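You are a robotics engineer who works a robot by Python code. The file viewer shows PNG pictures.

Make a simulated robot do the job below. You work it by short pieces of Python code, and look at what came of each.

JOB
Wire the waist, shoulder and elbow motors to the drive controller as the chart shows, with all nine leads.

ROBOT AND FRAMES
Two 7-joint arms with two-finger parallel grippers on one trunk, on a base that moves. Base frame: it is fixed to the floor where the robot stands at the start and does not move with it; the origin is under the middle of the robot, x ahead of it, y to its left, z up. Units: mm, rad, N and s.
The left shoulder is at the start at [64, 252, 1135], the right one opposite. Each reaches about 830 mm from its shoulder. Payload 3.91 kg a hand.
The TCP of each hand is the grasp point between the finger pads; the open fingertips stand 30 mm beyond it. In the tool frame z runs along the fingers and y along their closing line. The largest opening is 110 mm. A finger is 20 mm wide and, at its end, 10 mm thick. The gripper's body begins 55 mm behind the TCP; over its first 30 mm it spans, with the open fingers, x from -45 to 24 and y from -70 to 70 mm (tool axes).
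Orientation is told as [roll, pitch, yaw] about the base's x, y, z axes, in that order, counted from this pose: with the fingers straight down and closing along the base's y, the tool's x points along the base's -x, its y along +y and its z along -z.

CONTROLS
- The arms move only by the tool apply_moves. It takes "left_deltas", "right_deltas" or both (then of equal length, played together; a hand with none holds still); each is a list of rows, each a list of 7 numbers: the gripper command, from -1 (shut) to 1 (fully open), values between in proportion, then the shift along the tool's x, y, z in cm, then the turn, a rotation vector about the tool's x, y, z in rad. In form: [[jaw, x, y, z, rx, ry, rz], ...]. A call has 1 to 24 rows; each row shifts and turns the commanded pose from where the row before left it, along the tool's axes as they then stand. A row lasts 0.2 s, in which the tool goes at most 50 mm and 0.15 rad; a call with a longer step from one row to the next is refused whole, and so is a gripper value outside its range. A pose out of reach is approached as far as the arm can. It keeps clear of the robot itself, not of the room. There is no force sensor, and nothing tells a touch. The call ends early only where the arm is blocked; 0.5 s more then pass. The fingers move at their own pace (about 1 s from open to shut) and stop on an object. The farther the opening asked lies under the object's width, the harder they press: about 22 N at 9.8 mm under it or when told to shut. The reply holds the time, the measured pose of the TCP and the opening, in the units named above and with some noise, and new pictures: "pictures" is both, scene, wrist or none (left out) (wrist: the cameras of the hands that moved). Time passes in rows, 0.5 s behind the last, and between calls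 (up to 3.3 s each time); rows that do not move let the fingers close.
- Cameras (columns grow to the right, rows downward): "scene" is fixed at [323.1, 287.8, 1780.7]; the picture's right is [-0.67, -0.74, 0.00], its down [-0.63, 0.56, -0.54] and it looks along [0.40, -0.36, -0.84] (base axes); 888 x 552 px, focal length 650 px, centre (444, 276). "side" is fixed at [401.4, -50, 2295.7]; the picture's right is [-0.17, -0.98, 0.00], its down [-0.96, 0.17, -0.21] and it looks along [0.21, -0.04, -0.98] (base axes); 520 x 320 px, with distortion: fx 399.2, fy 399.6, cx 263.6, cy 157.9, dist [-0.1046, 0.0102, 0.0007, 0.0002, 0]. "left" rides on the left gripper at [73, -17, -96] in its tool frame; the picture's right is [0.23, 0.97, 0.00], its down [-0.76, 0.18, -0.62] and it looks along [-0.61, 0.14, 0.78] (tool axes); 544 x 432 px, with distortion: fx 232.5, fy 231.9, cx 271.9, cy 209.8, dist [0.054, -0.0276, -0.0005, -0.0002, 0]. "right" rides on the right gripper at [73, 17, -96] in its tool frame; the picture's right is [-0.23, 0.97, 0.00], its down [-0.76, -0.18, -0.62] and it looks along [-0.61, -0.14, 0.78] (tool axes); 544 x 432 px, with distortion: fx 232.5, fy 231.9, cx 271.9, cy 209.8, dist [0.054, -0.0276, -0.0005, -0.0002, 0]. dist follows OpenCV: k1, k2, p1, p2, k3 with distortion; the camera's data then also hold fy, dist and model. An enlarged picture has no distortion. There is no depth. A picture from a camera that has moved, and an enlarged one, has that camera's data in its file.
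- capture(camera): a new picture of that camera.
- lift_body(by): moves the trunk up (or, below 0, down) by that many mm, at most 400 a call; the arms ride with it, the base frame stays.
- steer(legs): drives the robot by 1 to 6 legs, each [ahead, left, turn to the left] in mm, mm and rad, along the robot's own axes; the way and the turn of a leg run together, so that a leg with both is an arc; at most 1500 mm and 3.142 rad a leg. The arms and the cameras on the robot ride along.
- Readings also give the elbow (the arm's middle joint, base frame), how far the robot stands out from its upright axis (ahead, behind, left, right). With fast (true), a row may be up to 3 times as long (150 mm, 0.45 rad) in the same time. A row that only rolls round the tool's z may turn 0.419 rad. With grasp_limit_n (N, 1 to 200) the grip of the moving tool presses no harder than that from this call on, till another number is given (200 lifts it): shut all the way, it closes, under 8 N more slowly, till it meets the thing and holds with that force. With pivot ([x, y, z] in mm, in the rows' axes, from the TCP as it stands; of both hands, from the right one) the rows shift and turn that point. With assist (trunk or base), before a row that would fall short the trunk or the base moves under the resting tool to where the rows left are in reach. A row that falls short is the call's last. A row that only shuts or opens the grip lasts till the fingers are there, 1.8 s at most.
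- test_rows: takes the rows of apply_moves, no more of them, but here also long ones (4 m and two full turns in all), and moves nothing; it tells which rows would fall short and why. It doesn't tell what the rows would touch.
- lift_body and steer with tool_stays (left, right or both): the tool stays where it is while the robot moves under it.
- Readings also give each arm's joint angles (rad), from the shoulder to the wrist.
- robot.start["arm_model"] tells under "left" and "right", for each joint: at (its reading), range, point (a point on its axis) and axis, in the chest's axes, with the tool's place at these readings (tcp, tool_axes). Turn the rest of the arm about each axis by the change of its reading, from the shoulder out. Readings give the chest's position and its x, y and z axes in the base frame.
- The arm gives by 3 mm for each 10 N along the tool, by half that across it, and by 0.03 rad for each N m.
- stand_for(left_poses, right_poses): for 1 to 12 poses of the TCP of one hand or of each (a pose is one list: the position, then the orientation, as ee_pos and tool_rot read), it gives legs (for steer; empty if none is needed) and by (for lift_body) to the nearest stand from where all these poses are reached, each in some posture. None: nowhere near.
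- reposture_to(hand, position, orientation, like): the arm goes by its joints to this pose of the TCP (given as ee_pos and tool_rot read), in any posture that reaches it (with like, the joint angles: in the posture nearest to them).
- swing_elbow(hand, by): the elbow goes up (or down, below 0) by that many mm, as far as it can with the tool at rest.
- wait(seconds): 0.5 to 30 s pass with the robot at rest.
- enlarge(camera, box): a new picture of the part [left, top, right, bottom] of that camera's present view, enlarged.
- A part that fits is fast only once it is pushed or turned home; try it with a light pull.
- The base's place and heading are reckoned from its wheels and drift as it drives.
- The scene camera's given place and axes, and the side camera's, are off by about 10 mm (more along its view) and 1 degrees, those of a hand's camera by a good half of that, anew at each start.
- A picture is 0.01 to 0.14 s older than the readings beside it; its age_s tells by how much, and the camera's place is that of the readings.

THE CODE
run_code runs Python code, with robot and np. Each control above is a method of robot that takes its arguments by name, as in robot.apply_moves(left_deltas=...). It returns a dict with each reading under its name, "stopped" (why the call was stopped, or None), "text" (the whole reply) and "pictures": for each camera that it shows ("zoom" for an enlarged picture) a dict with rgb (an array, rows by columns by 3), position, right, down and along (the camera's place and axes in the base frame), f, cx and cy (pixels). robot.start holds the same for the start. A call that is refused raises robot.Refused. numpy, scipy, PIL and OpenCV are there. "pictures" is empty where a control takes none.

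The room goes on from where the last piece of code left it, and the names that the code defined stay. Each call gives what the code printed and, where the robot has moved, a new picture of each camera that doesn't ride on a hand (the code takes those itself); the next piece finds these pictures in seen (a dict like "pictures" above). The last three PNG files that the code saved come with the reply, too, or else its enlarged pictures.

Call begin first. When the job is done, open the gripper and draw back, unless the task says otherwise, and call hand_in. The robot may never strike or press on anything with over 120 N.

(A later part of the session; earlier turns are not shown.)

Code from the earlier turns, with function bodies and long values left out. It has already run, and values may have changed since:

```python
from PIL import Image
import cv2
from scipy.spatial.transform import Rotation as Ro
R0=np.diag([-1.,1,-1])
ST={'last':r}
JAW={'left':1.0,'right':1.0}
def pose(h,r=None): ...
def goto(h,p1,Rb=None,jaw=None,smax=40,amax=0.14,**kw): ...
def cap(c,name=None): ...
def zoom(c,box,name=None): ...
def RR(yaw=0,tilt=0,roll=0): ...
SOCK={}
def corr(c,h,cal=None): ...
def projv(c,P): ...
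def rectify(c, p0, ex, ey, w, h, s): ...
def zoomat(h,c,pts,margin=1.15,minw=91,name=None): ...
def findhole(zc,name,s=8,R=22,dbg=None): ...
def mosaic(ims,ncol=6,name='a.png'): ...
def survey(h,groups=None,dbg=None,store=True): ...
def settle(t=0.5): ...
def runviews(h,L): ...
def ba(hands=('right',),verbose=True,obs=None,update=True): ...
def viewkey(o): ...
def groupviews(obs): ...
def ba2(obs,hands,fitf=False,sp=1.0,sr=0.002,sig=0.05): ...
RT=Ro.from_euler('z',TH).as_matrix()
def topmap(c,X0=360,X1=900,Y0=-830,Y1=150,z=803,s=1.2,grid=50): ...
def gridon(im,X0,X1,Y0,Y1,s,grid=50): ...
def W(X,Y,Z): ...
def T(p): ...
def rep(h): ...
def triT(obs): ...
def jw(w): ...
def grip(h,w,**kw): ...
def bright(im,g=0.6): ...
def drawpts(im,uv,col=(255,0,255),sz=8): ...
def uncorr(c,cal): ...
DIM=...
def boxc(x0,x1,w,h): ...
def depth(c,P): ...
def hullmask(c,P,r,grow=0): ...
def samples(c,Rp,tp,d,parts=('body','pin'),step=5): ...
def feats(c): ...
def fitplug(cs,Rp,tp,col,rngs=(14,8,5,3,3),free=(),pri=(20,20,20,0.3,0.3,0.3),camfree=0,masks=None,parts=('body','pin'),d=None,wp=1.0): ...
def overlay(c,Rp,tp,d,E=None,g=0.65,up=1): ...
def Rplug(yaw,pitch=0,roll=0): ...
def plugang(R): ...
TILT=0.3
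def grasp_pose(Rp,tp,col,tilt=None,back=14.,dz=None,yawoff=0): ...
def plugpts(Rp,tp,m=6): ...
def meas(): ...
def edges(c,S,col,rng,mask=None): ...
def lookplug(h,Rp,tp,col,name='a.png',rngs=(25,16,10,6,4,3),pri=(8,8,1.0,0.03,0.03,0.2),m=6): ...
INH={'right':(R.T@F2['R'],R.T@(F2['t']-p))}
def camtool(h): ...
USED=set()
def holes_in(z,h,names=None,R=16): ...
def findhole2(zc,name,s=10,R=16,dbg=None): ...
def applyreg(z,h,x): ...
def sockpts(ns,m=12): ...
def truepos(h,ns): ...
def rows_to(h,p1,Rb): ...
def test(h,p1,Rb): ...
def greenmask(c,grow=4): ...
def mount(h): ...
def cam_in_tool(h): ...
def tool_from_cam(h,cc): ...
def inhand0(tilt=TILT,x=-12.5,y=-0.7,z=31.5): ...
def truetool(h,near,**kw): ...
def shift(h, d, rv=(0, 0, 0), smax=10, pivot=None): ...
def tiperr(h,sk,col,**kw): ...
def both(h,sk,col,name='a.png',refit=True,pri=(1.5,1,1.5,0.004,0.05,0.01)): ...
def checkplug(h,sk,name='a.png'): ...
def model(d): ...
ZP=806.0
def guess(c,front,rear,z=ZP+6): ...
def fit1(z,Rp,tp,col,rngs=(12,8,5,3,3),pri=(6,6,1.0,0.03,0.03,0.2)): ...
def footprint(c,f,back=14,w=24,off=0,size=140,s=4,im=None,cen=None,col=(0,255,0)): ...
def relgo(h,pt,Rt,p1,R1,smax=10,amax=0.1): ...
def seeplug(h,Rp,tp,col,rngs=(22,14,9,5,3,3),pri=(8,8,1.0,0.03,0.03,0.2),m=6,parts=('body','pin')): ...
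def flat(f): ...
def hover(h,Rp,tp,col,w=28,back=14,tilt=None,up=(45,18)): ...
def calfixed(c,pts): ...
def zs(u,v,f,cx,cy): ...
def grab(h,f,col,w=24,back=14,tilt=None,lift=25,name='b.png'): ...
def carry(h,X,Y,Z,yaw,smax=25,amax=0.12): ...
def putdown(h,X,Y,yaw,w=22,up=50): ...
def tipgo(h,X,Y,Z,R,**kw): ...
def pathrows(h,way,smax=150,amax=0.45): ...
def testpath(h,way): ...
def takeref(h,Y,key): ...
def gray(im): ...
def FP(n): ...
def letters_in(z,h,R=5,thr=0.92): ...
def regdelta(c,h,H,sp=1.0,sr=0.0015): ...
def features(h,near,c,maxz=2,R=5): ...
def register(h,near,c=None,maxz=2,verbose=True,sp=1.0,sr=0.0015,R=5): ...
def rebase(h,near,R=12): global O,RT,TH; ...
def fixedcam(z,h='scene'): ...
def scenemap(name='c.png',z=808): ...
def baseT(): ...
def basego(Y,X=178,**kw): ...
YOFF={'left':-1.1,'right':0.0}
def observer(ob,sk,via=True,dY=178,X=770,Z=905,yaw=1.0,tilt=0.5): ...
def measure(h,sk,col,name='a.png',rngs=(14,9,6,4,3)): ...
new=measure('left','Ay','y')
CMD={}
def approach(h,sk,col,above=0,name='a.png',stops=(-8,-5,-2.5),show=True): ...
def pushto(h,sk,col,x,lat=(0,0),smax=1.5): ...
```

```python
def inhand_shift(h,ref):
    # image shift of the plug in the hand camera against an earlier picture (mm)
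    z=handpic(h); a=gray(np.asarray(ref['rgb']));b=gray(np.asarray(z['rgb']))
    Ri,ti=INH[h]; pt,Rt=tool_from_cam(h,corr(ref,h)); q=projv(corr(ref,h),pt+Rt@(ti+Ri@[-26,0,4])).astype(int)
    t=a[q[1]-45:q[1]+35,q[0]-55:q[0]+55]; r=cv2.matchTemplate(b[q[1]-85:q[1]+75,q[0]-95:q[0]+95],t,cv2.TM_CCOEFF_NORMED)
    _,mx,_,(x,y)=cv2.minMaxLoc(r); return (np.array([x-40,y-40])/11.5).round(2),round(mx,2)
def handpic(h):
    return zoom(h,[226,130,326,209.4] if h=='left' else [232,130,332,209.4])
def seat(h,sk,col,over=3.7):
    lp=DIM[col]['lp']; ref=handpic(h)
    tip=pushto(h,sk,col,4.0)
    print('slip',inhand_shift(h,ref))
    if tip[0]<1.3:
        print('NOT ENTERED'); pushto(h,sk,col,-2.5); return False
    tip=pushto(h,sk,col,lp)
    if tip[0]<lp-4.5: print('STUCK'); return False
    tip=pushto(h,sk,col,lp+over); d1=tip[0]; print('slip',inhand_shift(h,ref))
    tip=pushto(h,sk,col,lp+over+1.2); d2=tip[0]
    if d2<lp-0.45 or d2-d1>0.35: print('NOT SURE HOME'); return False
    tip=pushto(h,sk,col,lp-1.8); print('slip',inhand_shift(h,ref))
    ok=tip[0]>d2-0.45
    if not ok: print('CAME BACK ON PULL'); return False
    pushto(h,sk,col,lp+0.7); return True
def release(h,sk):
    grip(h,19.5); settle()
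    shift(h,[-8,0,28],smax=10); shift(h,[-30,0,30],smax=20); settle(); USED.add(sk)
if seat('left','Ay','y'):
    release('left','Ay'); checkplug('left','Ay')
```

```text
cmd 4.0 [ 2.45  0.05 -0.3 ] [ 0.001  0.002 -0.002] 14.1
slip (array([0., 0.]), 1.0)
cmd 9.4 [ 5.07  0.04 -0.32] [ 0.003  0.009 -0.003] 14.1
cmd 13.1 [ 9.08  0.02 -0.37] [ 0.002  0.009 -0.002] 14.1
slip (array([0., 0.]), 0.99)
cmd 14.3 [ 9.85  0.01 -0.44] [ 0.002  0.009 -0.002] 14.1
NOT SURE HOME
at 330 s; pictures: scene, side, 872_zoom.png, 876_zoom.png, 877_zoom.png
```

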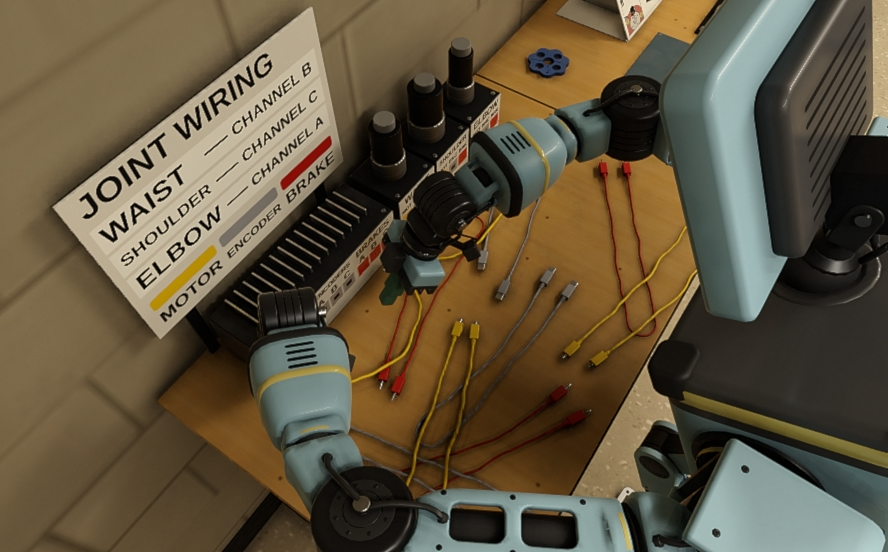

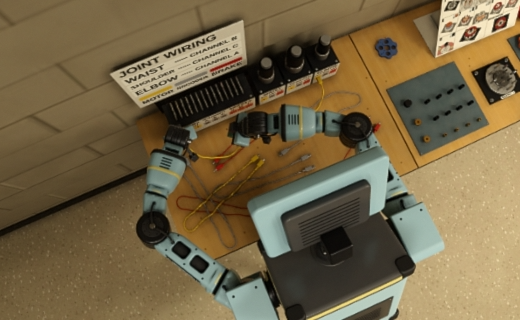

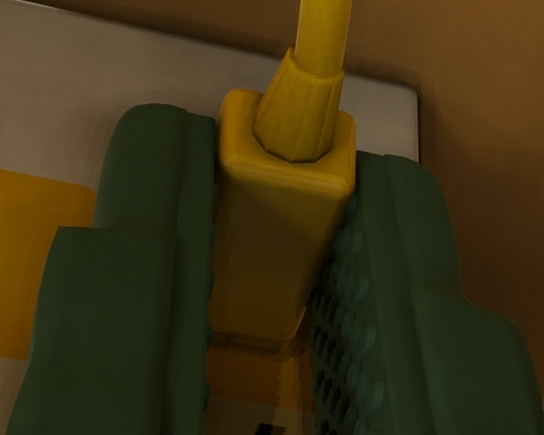

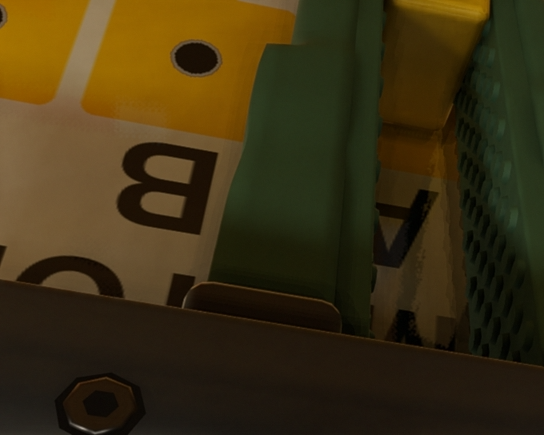

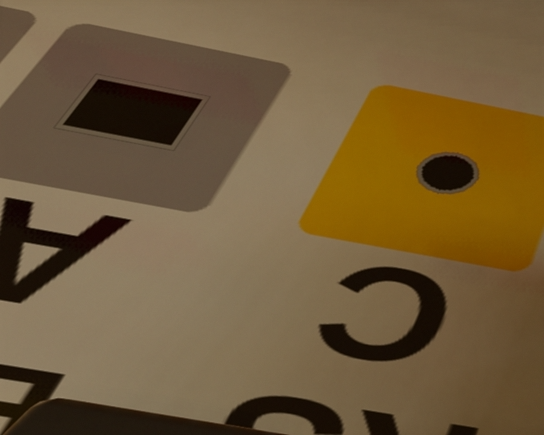

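```python
def finish(h,sk,col,d,ref=None,maxover=9):
    lp=DIM[col]['lp']
    while True:
        if CMD[h]+1.4>lp+maxover: print('NOT SURE HOME'); return False
        d2=pushto(h,sk,col,CMD[h]+1.4)[0]
        if d2>lp-0.6 and d2-d<0.3: break
        d=d2
    if ref is not None: print('slip',inhand_shift(h,ref))
    tip=pushto(h,sk,col,d2-2.0)
    if ref is not None: print('slip',inhand_shift(h,ref))
    if tip[0]<d2-0.5: print('CAME BACK ON PULL'); return False
    pushto(h,sk,col,d2+0.5); return True
def seat(h,sk,col):
    lp=DIM[col]['lp']; ref=handpic(h)
    tip=pushto(h,sk,col,4.0)
    sl=inhand_shift(h,ref); print('slip',sl)
    if tip[0]<1.2 or np.abs(sl[0]).max()>0.5:
        print('NOT ENTERED'); pushto(h,sk,col,-2.5); return False
    tip=pushto(h,sk,col,lp)
    if tip[0]<lp-6: print('STUCK'); return False
    tip=pushto(h,sk,col,lp+3)
    return finish(h,sk,col,tip[0],ref)
if finish('left','Ay','y',9.85,handpic('left')):
    release('left','Ay'); checkplug('left','Ay')
```

```text
cmd 15.7 [ 9.53  0.1  -0.24] [ 0.002  0.012 -0.   ] 14.1
slip (array([0., 0.]), 1.0)
cmd 7.5 [ 9.73  0.05 -0.27] [ 0.001 -0.008 -0.002] 14.1
slip (array([0., 0.]), 1.0)
cmd 10.0 [ 9.76  0.03 -0.34] [ 0.    -0.002 -0.004] 14.1
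left reg ['By', 'Cy', 'Ag', 'Bg'] 8 [-1.85  0.3   0.05] [ 1.2 -3.  -0.3] 0.08
Ay offset [2.02 0.16 0.02] [-0.01  -0.003  0.017] 0.81 0.62
at 338 s; pictures: scene, side, a.png
```

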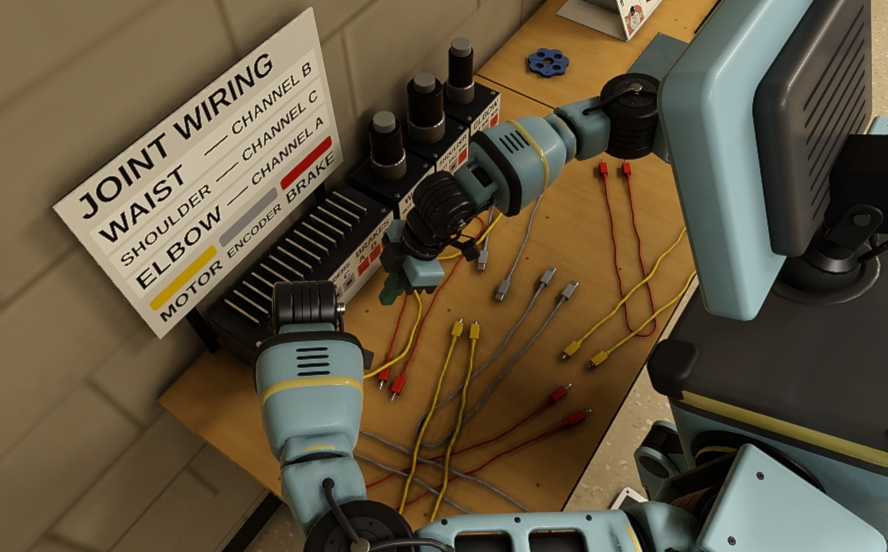

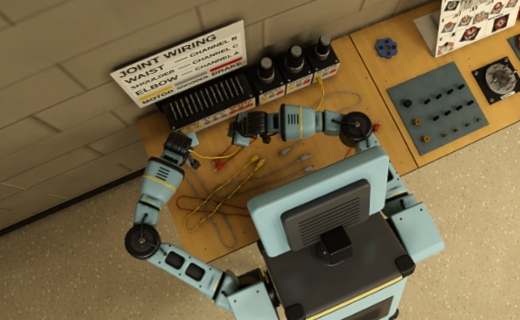

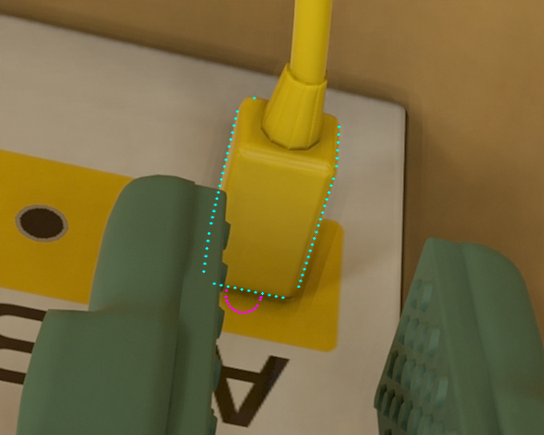

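```python
def park(h):
    p,R=pose(h); t=T(p); by=baseT()[0][1]
    if t[2]<990: goto(h,W(min(t[0],740),t[1],1000),R)
    yaw=Ro.from_matrix(RT.T@R@R0).as_euler('xyz')[2]
    if h=='left': goto(h,W(470,by+400,1080),RR(0.3,0.1))
    else: goto(h,W(520,by-430,1080),RR(-0.3,0.1))
park('right'); park('left'); rep('left'); rep('right')
scenemap('a.png');
```

```text
left T [ 470.6   96.2 1080.4] roll,tilt,yaw [-0.001  0.107  0.297] w 19.1 [2.574, 1.658, -1.496, 2.424, -1.23, 1.943, -2.011] t 345.9
right T [ 521.3 -732.4 1079.6] roll,tilt,yaw [ 0.003  0.099 -0.296] w 0.0 [2.377, 1.555, -1.412, 2.206, -1.349, 1.895, -2.176] t 345.9
at 346 s; pictures: scene, side, a.png
```

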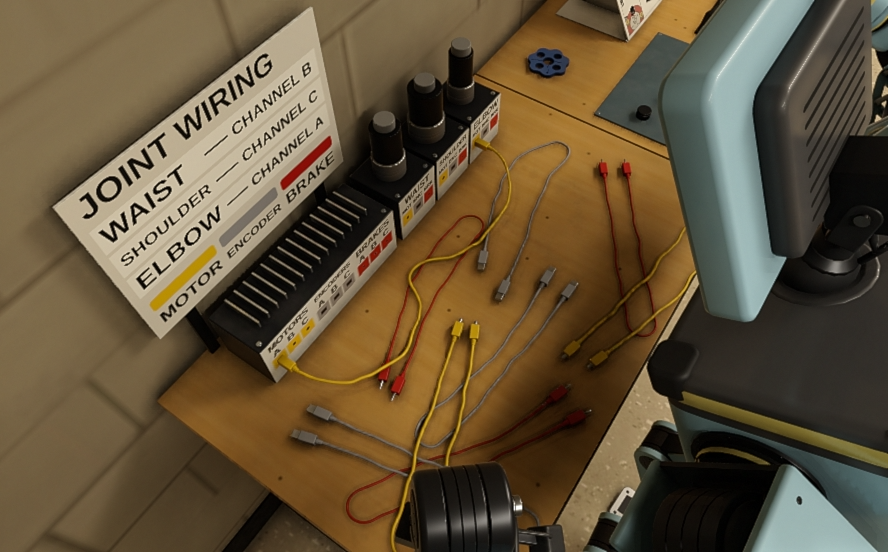

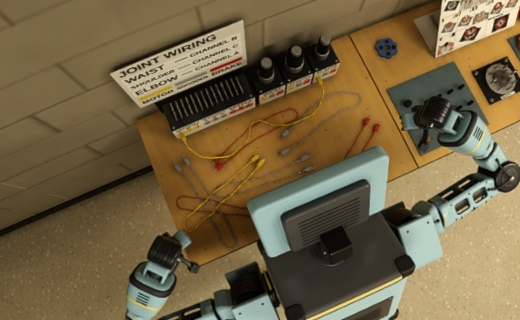

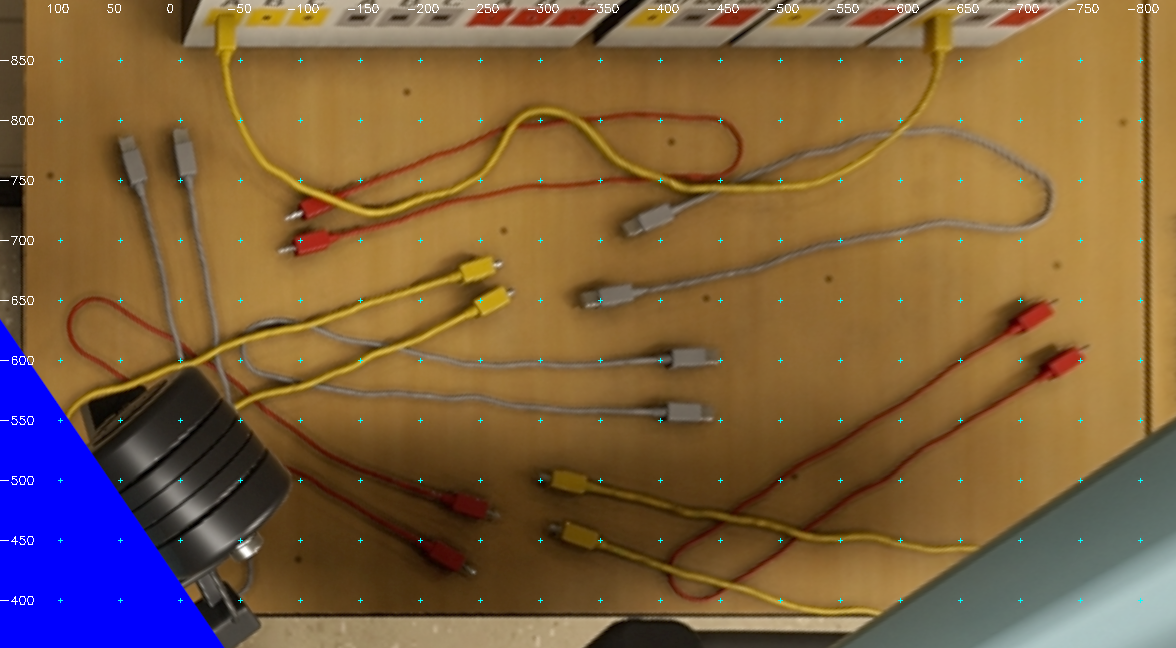

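```python
def grasp_pose(Rp,tp,col,tilt=None,back=14.,dz=None,yawoff=0):
    tilt=TILT if tilt is None else tilt
    yaw=plugang(Rp)[0]; R=RR(yaw+yawoff,tilt)
    dz=(-6+1.6+10*abs(np.sin(tilt))) if dz is None else dz
    tip=tp+Rp@[-back,0,0]+[0,0,dz]
    return tip-R@[0,YOFF[CUR[0]],30],R
CUR=['left']
def yawof(h):
    return Ro.from_matrix(RT.T@pose(h)[1]@R0).as_euler('xyz')[2]
def swing(h,X,Y,Z,yaw0,yaw1,tilt=TILT,jaw=None):
    # go to a TCP place turning from yaw0 to yaw1 by the stated way round
    n=int(np.ceil(abs(yaw1-yaw0)/2.0)) or 1; p0=pose(h)[0]; p1=W(X,Y,Z)
    for k in range(1,n+1):
        r=goto(h,p0+(p1-p0)*k/n,RR(yaw0+(yaw1-yaw0)*k/n,tilt),jaw=jaw)
        if r['stopped']: return False
    return True
def gohover(h,X,Y,yaw,col,**kw):
    # X,Y: body centre
    CUR[0]=h; Rp=Rplug(yaw); tp=W(X,Y,ZP)+Rp@[14,0,0]
    pg,Rg=grasp_pose(Rp,tp,col,kw.get('tilt')); t=T(pg)
    if not swing(h,t[0],t[1],960,yawof(h),yaw,kw.get('tilt') or TILT,jaw=jw(32)): return None
    return hover(h,Rp,tp,col,**kw)
f=gohover('left',653.5,-361,1.70,'g')
```

```text
plug [ 651.7 -344.7  805.5] [ 1.741  0.031 -0.003] 0.36 0.78 156
plug [ 651.5 -344.1  805.3] [ 1.741 -0.012 -0.007] 0.37 0.94 162
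left T [ 655.8 -368.8  850.9] roll,tilt,yaw [0.001 0.297 1.744] w 30.2 [2.032, -0.185, -1.906, 1.161, -1.459, 1.559, -0.056] t 352.1
at 352 s; pictures: scene, side, a.png
```

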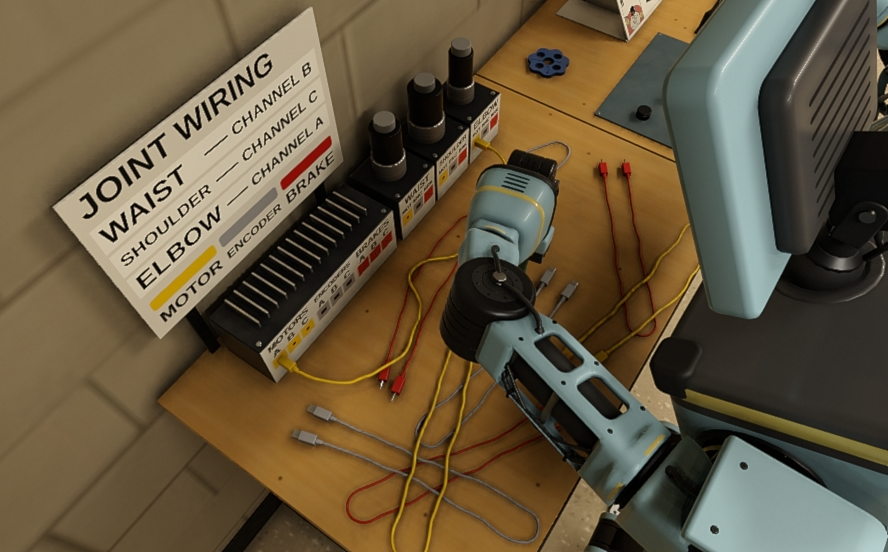

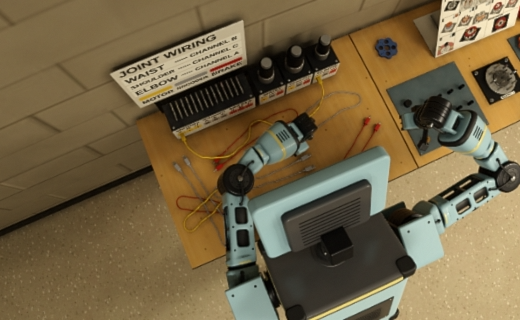

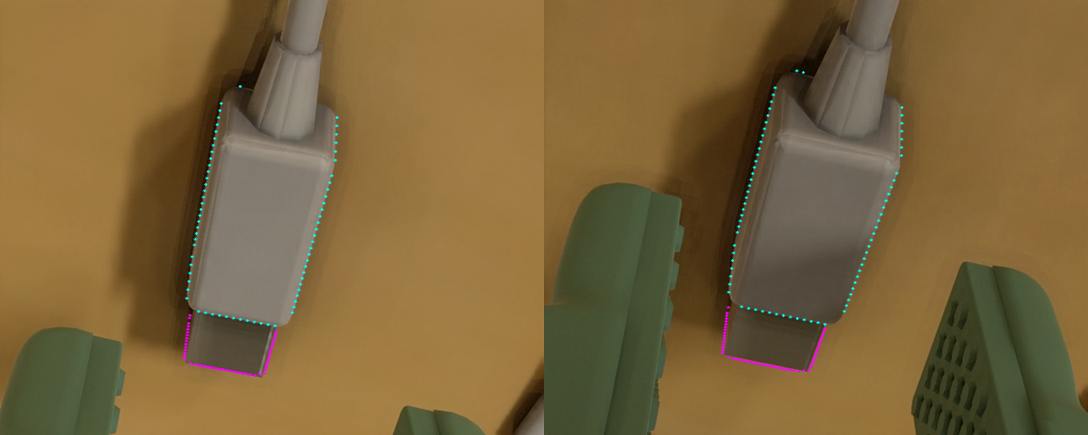

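```python
wd=grab('left',f,'g',lift=60)
if 12<wd<16:
    carry('left',690,-230,930,1.3); carry('left',780,-140,900,0.1); carry('left',800,SOCK['Ag'][1],860,0.0,smax=15); settle()
    goto('right',W(680,-480,1020),RR(0.4,0.4)); observer('right','Ag',dY=185,yaw=0.85)
    new=measure('left','Ag','g')
```

```text
left T [ 654.4 -368.6  832.9] roll,tilt,yaw [0.004 0.304 1.743] w 14.1 [1.997, -0.197, -1.927, 1.133, -1.475, 1.541, -0.063] t 355.4
right T [ 770.2 -318.1  906.3] roll,tilt,yaw [0.001 0.5   0.847] w 0.0 [1.918, 0.379, -1.593, 1.536, -1.847, 1.026, -2.787] t 368.5
left reg ['Bg', 'Cg', 'Ar', 'Br'] 0 [1.42 0.62 0.68] [-1.3 -1.   1.2] 0.03
right reg ['Ag', 'Bg', 'Cy', 'By', 'Cr'] 19 [-1.46  1.1  -0.83] [ 0.  -5.  -1.9] 0.15
in hand [-13.8   -1.1   32.76] -> [-12.92  -1.07  31.83] turn [0.    0.004 0.01 ] 0.38 0.8 [70, 83]
at 368 s; pictures: scene, side, b.png, a.png
```

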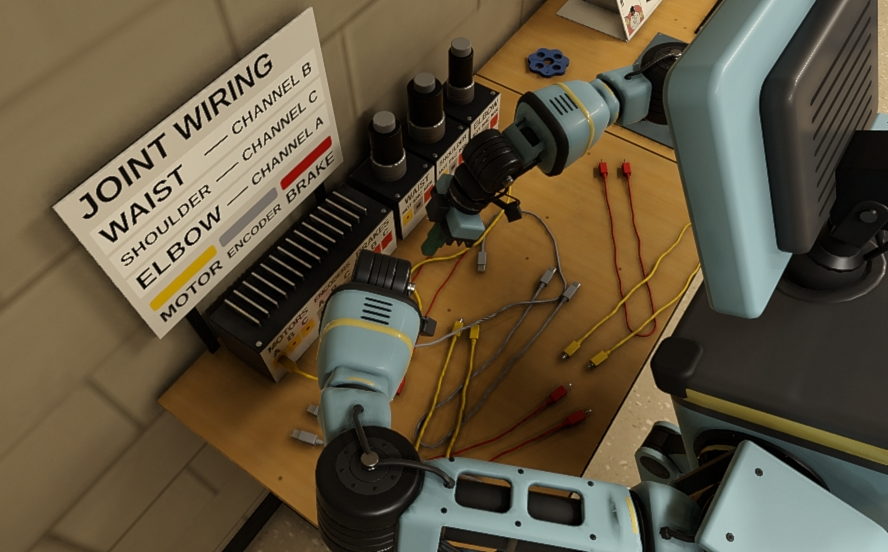

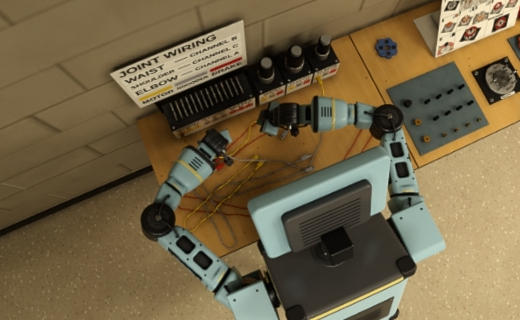

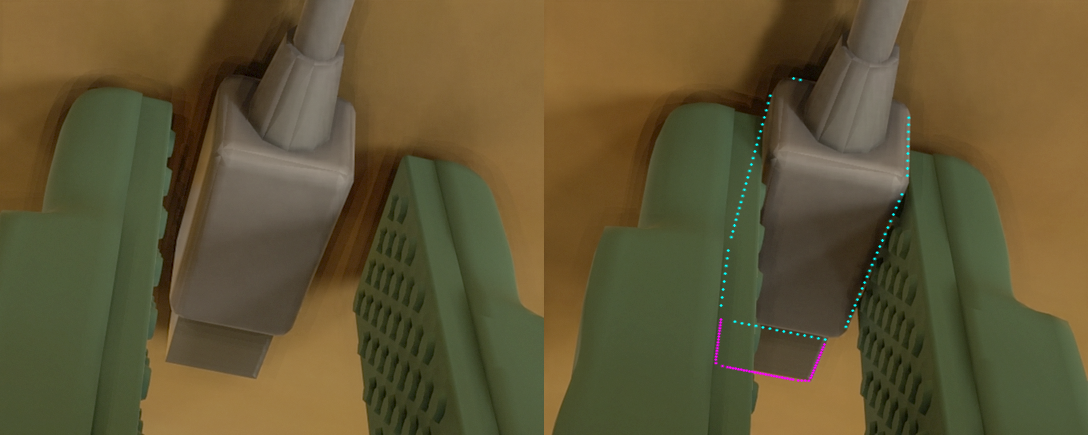

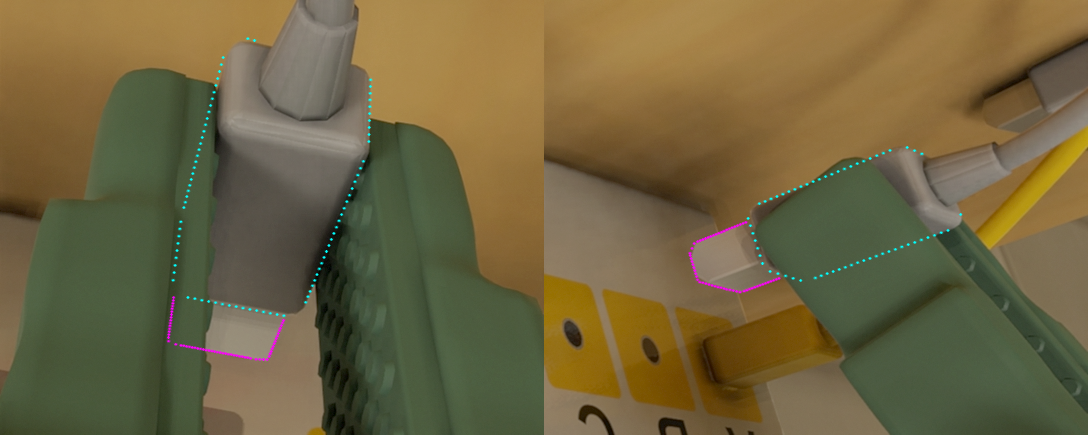

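```python
INH['left']=new
tip=approach('left','Ag','g')
```

```text
start [-52.36   1.32  11.08] [0.002 0.008 0.004]
-12.0 [-12.36  -0.45   0.05] [-0.001 -0.004  0.005]
-8 [-8.32 -0.27 -0.01] [-0.001 -0.001  0.005]
-5 [-4.82 -0.23 -0.13] [-0.001 -0.003  0.006]
left reg ['Bg', 'Cg', 'Ar'] 2 [ 0.72 -0.24 -0.23] [ 0.4 -0.5  0.3] 0.05
right reg ['Bg', 'Cr'] 9 [-0.99  1.09 -0.37] [-0.7 -2.2 -0.9] 0.13
by holder: tip [-3.06 -0.24 -0.21] [-0.001 -0.001  0.006]
by fit:    tip [-2.85 -0.19 -0.15] [-0.001  0.004  0.003] 0.5 0.93
at 374 s; pictures: scene, side, a.png
```

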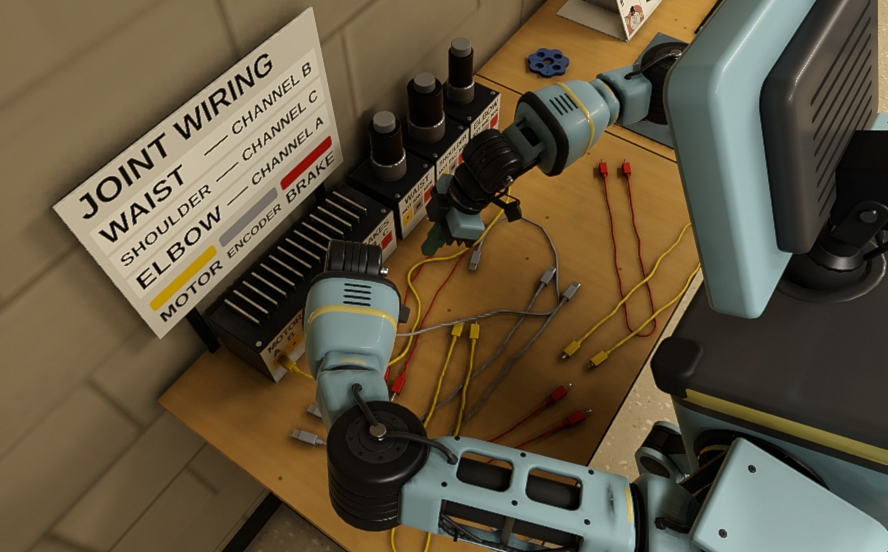

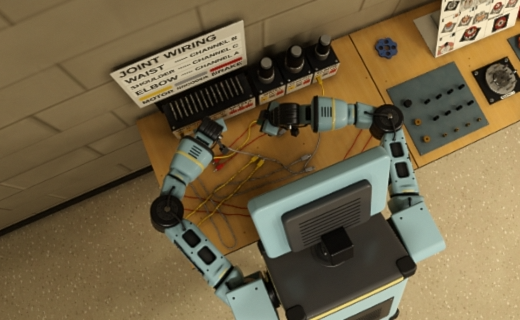

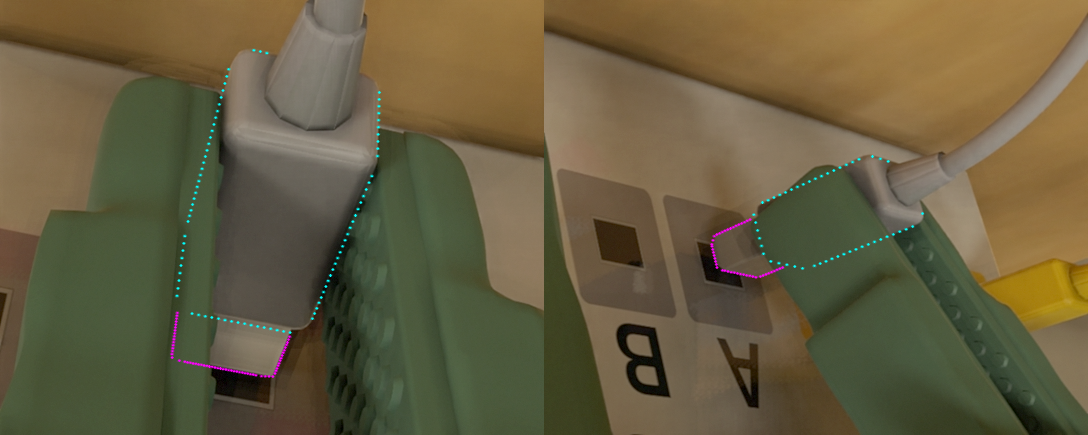

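```python
if seat('left','Ag','g'):
    release('left','Ag'); checkplug('right','Ag')
```

```text
cmd 4.0 [ 2.99 -0.35 -0.07] [ 0.    -0.     0.007] 14.1
slip (array([0., 0.]), 1.0)
cmd 12.6 [ 8.47 -0.38 -0.12] [0.002 0.009 0.006] 14.1
cmd 15.6 [11.94 -0.34 -0.22] [0.002 0.008 0.005] 14.1
cmd 17.0 [12.99 -0.34 -0.08] [0.001 0.008 0.006] 14.1
cmd 18.4 [12.98 -0.33 -0.1 ] [0.001 0.013 0.006] 14.1
slip (array([0.09, 0.  ]), 0.99)
cmd 11.0 [12.94 -0.34  0.06] [-0.001 -0.005  0.005] 14.1
slip (array([0.09, 0.  ]), 0.99)
cmd 13.5 [12.91 -0.35  0.06] [-0.001 -0.004  0.004] 14.1
right reg ['Bg', 'Cy', 'By', 'Cr'] 14 [-1.68  1.19 -0.64] [-0.3 -4.7 -2.4] 0.12
Ag offset [ 0.77 -0.06 -0.06] [-0.002 -0.005  0.023] 0.41 0.91
at 386 s; pictures: scene, side, a.png
```

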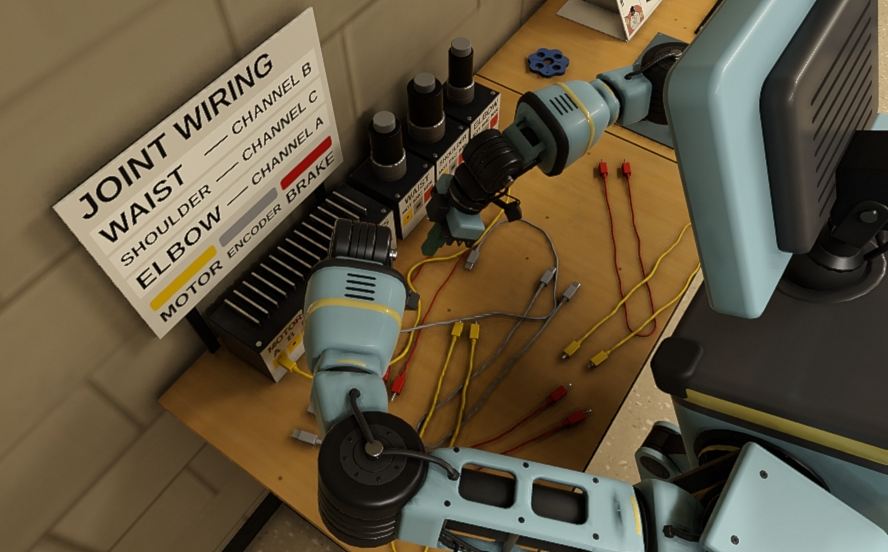

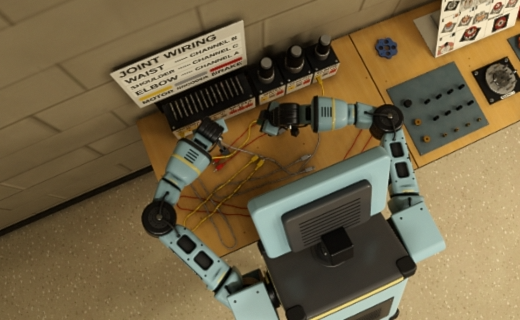

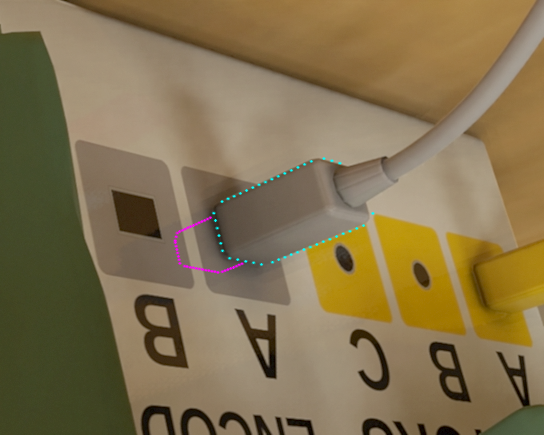

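```python
park('right'); park('left')
scenemap('a.png')
def moveto(Y,h,key):
    basego(Y)
    s=SOCK[key][1]
    goto(h,W(640,s,1020),RR(0,0.4),jaw=1.0); goto(h,W(680,s,970),RR(0,0.5)); settle(); rebase(h,W(*SOCK[key]),R=16)
    c,x,H=register(h,W(*SOCK[key]))
    if np.abs(x[:3]).max()>2.5 or len(H)<10: rebase(h,W(*SOCK[key]),R=8)
moveto(-610,'left','Wr')
cap('left','b.png');
```

```text
STOPPED stopped in leg 1: the robot was blocked (the scanner: something stands in the base's way); the commanded pose is now the measured one
base (array([ 177.56 , -576.295]), np.float64(-0.02223235740328508))
left reg ['Wr', 'Wg', 'Sy', 'Wy', 'Sg', 'Eg', 'Cr'] 30 [-0.06  8.7  -1.41] [-0.1 -3.9  4.5] 0.05
rebase [ 2.3 -9.7] -0.0049 dz 1.2 37 res 0.3096811291274916
left reg ['Wr', 'Wg', 'Sy', 'Wy', 'Sg', 'Eg'] 29 [ 0.03  0.39 -1.19] [-0.6 -3.3 -0.9] 0.05
at 404 s; pictures: scene, side, a.png, b.png
```

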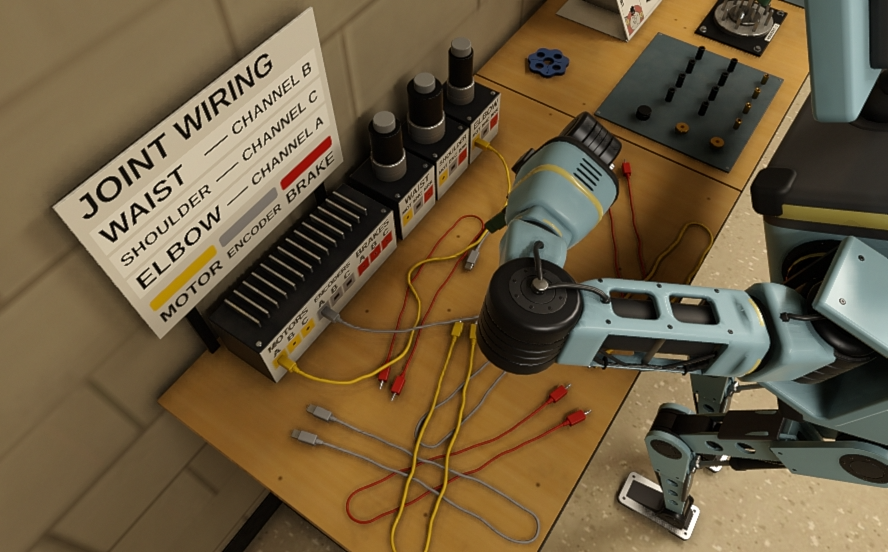

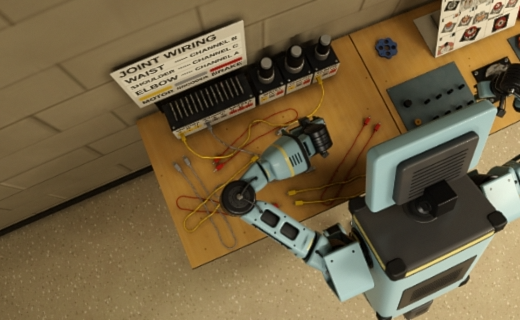

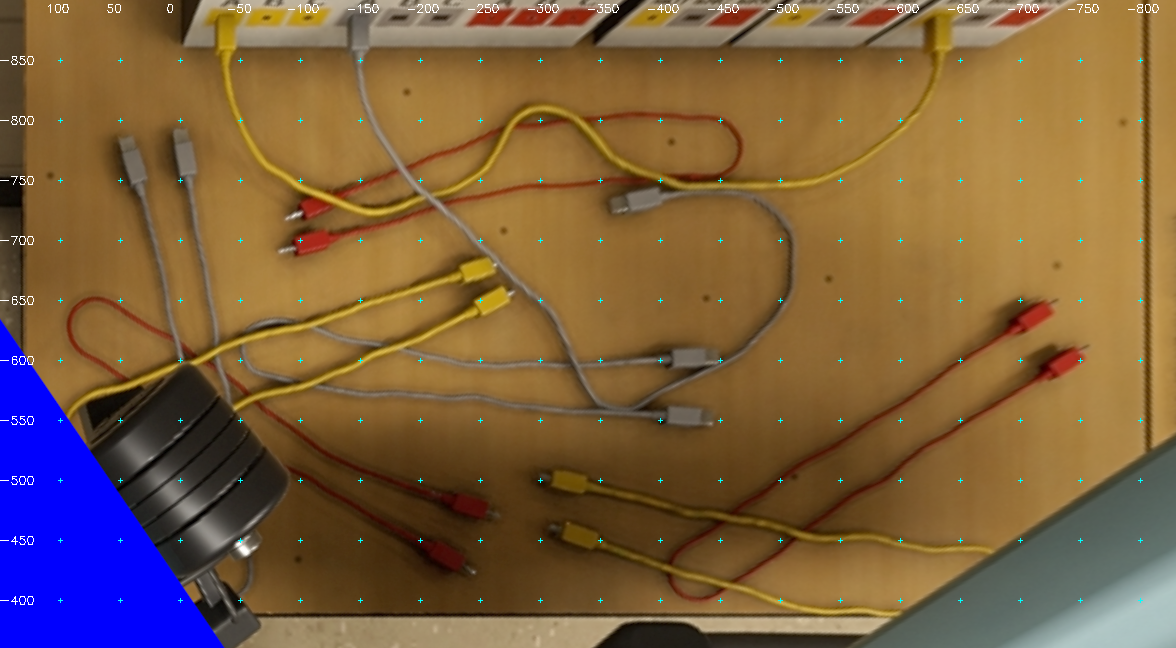

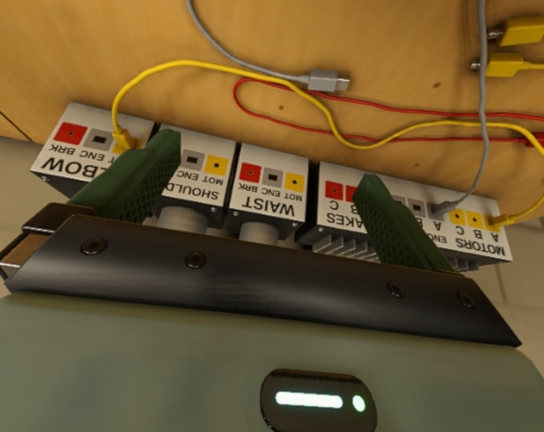

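```python
print(baseT())
print(testpath('left',[(W(760,-600,950),RR(0,0.3)),(W(845,-629,877),RR(0,0.3))]))
print(testpath('left',[(W(760,-600,950),RR(0,0.3)),(W(845,-662,877),RR(0,0.3))]))
print(testpath('left',[(W(760,-600,950),RR(0,0.4)),(W(842,-662,877),RR(0,0.4))]))
f=gohover('left',733,-384,1.75,'g')
im=footprint(corr(zoomat('left',cap('left'),plugpts(f['R'],f['t'],25),1.0),'left'),f,w=20,size=110); Image.fromarray(im).save('b.png')
```

```text
(array([ 178.147, -569.721]), np.float64(-0.017285136363184073))
every row is in reach
left hand would fall short: row 2 (row 2: the arm would meet the robot's body; short by 16.0 mm and 0.0 rad; no clear posture reaches the last pose from here; it does with the base 100.0 mm ahead and 0.0 to the left; it does with the tool turned by [0.122, -0.506, 0.0] rad about the base axes; with assist the robot looks for a place from which the rows are in reach)
every row is in reach
plug [ 730.1 -366.9  805.7] [ 1.77   0.032 -0.003] 0.32 0.97 150
plug [ 729.8 -366.7  805. ] [ 1.768  0.012 -0.001] 0.38 0.93 160
left T [ 732.4 -390.7  849.9] roll,tilt,yaw [-0.002  0.301  1.773] w 29.9 [1.97, 0.44, -1.784, 1.414, -1.705, 1.604, -0.358] t 410.3
at 410 s; pictures: scene, side, a.png, b.png
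```

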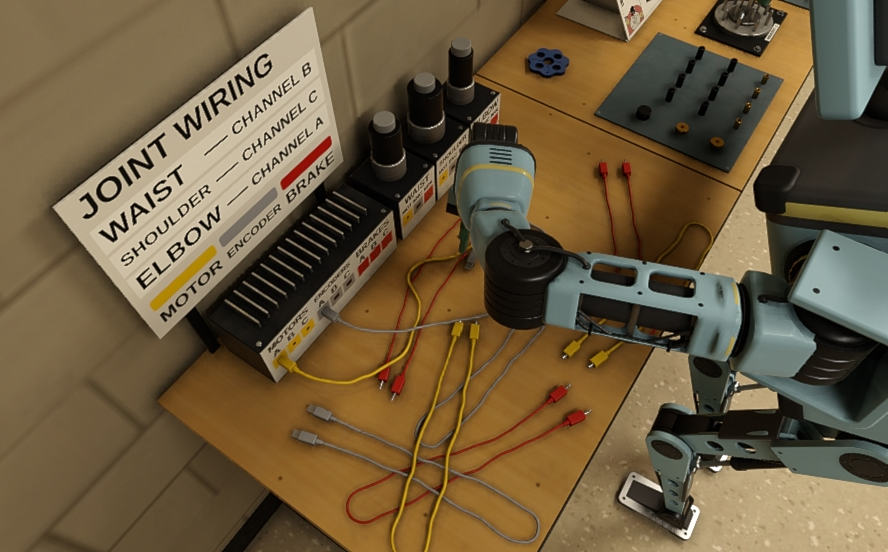

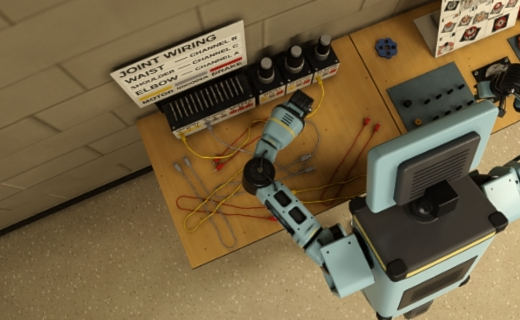

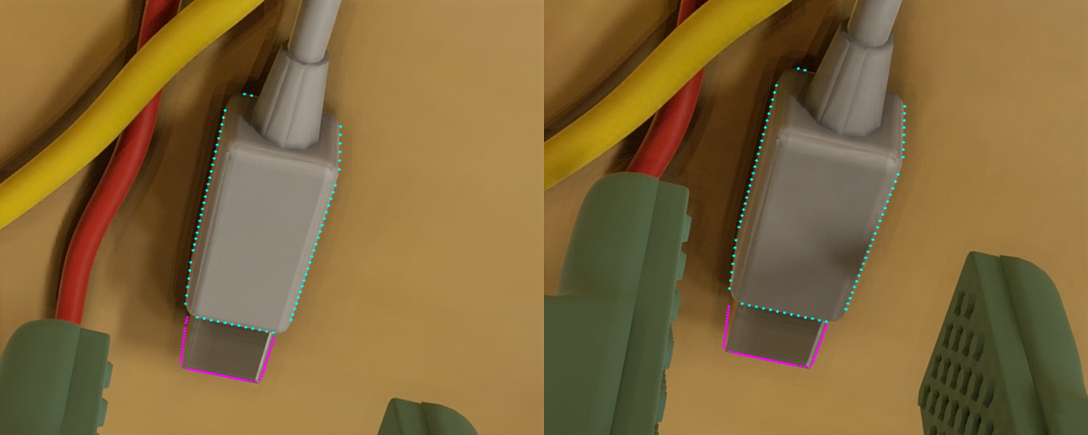

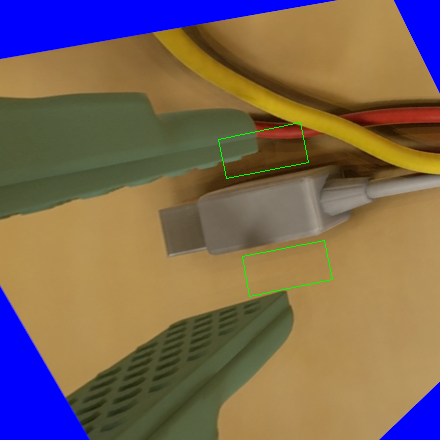

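```python
wd=grab('left',f,'g',w=18.5,lift=60)
if 12<wd<16:
    carry('left',690,-520,930,1.0); carry('left',770,-629,900,0.0); carry('left',800,SOCK['Eg'][1],862,0.0,smax=15); settle(); rep('left')
    observer('right','Eg',dY=185,yaw=0.75)
    new=measure('left','Eg','g')
```

```text
left T [ 734.4 -390.6  834.8] roll,tilt,yaw [-0.002  0.306  1.776] w 14.1 [1.944, 0.428, -1.792, 1.386, -1.723, 1.585, -0.363] t 413.5
left T [ 775.9 -627.   889. ] roll,tilt,yaw [-0.002  0.304  0.004] w 14.1 [2.016, -0.005, -1.742, 1.157, -1.82, 1.297, -1.895] t 421.0
right T [ 741.9 -832.5  962.2] roll,tilt,yaw [0.007 0.484 0.688] w 0.0 [2.171, 0.972, -1.785, 1.801, -1.571, 0.976, -3.011] t 424.6
left reg ['Er', 'Sr', 'Sg', 'Sy'] 0 [ 0.68 -1.21  0.59] [-2.6 -1.  -0.8] 0.07
right reg ['Eg', 'Er', 'Sr', 'Sg'] 24 [-1.4  -2.25 -0.12] [ 0.7 -3.4  0. ] 0.11
in hand [-13.8   -1.1   32.76] -> [-12.17  -1.14  33.08] turn [0.    0.005 0.007] 0.47 0.72 [72, 57]
at 425 s; pictures: scene, side, b.png, a.png
```

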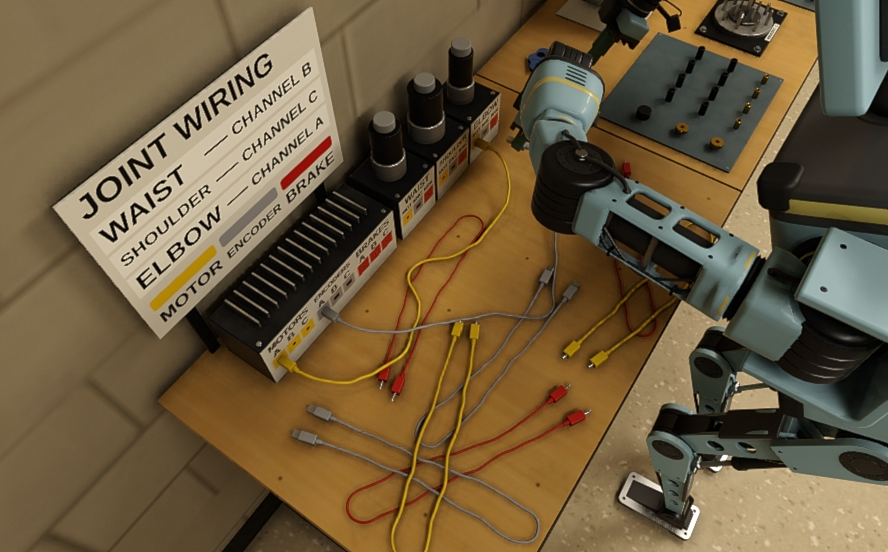

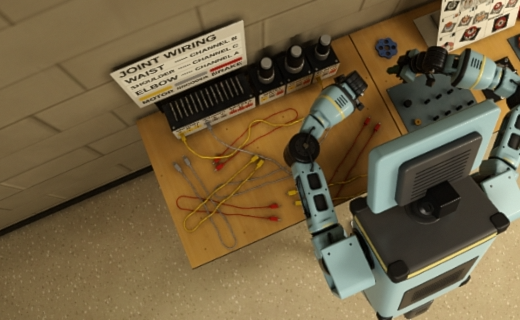

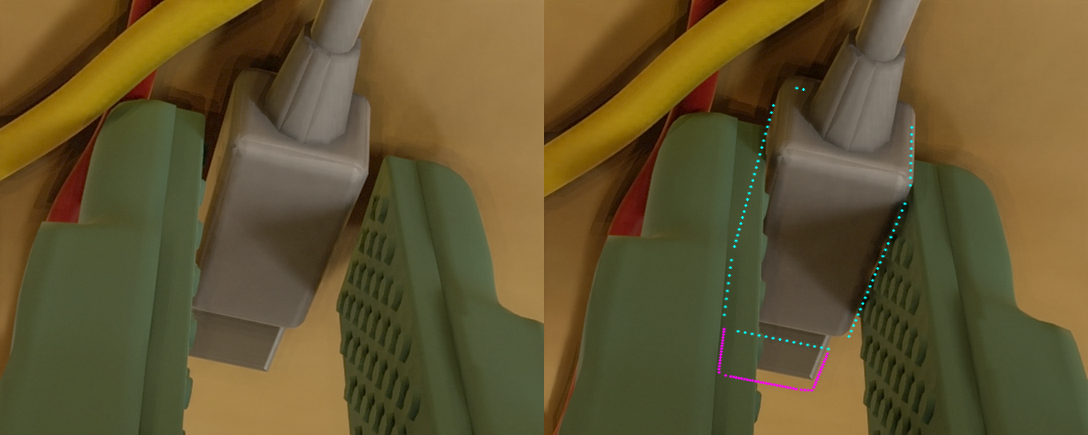

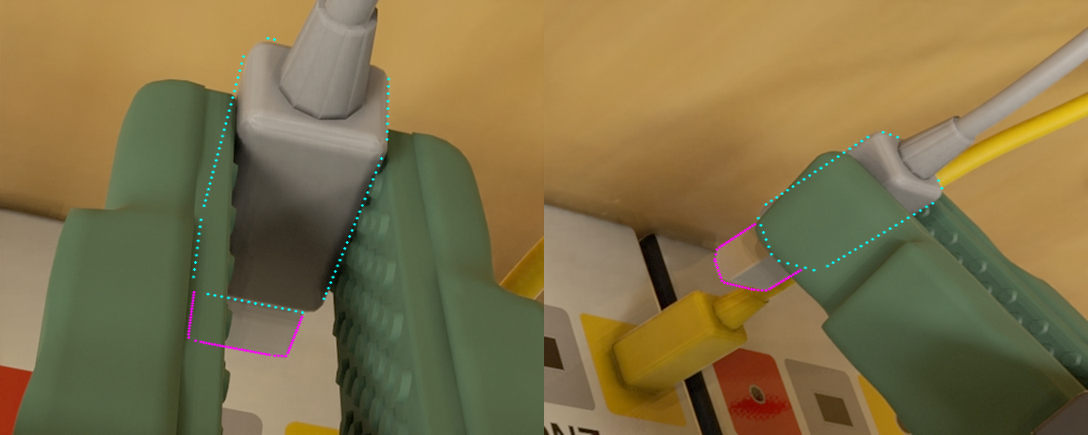

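```python
INH['left']=new
tip=approach('left','Eg','g')
```

```text
start [-52.12   0.99  10.  ] [-0.001  0.001  0.011]
-12.0 [-12.98  -0.35   0.43] [-0.001 -0.     0.001]
-8 [-7.33 -0.02  0.32] [-0.001  0.001  0.001]
-5 [-4.55 -0.6  -0.72] [-0.     0.     0.002]
left reg ['Er', 'Sr', 'Sg'] 10 [-1.12 -0.13 -0.88] [-0.2 -2.7  0.2] 0.08
right reg ['Er', 'Wg', 'Cg'] 19 [-1.57 -2.24 -0.2 ] [ 1.  -3.5 -0.2] 0.1
by holder: tip [-2.37 -0.38  0.23] [-0.     0.001  0.003]
by fit:    tip [-2.02 -0.31  0.23] [-0.     0.008 -0.   ] 0.41 0.91
at 430 s; pictures: scene, side, a.png
```

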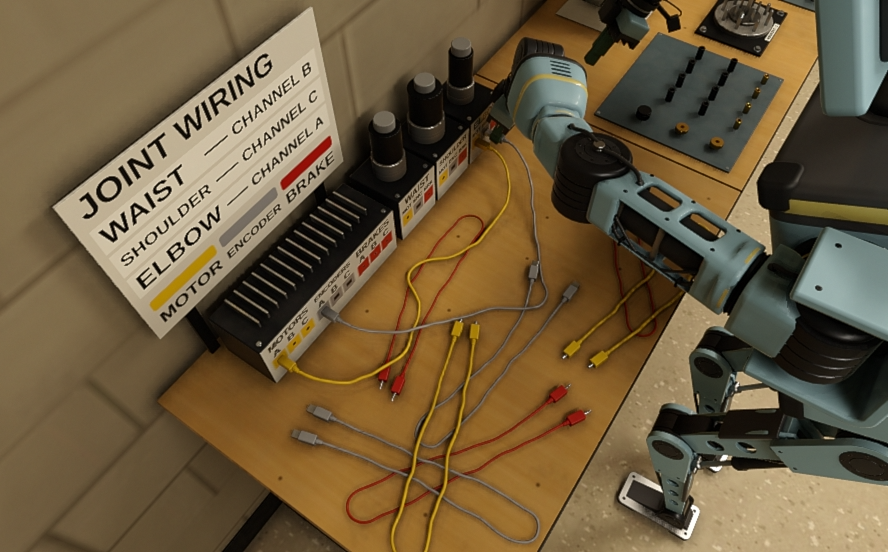

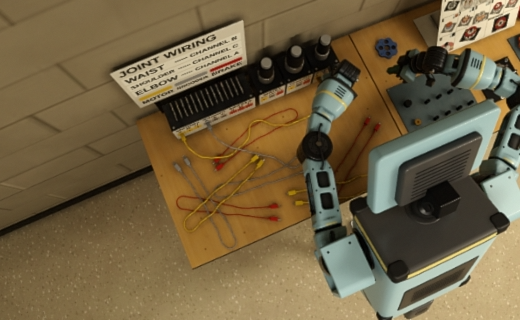

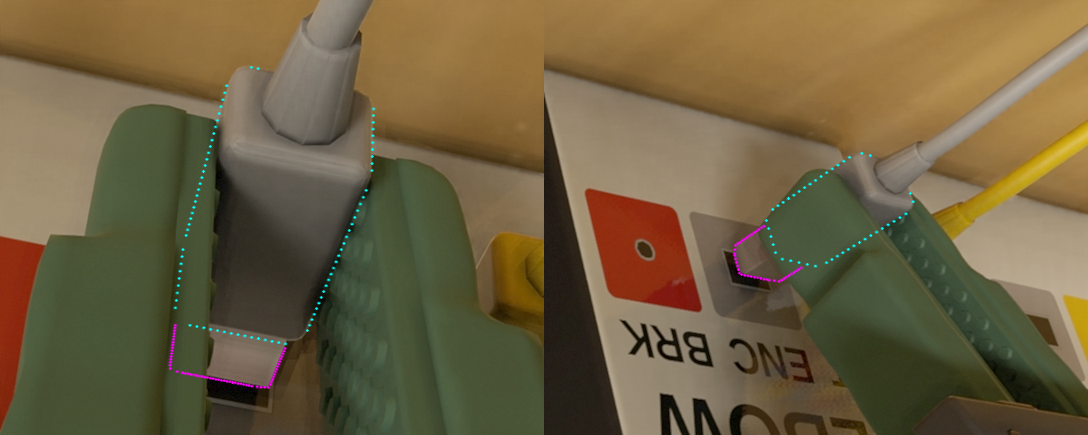

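```python
if seat('left','Eg','g'):
    release('left','Eg'); checkplug('right','Eg')
    park('right'); park('left'); scenemap('b.png')
```

```text
cmd 4.0 [2.75 0.02 0.06] [-0.001  0.002  0.002] 14.1
slip (array([0., 0.]), 1.0)
cmd 12.6 [ 8.64 -0.15 -0.1 ] [0.004 0.015 0.005] 14.1
cmd 15.6 [11.94 -0.37  0.04] [0.002 0.013 0.003] 14.1
cmd 17.0 [12.7  -0.35  0.  ] [0.001 0.014 0.003] 14.1
cmd 18.4 [12.71 -0.39  0.02] [0.003 0.018 0.003] 14.1
slip (array([0., 0.]), 0.99)
cmd 10.7 [12.7  -0.35  0.14] [-0.001 -0.002  0.   ] 14.1
slip (array([0., 0.]), 1.0)
cmd 13.2 [12.78 -0.33  0.06] [0.    0.004 0.003] 14.1
right reg ['Er', 'Sr', 'Sg', 'Wg', 'Bg'] 52 [-1.38 -2.12 -0.03] [ 0.6 -2.7  0. ] 0.1
Eg offset [1.04 0.07 0.13] [-0.009  0.003 -0.005] 1.04 0.64
at 451 s; pictures: scene, side, a.png, b.png
```

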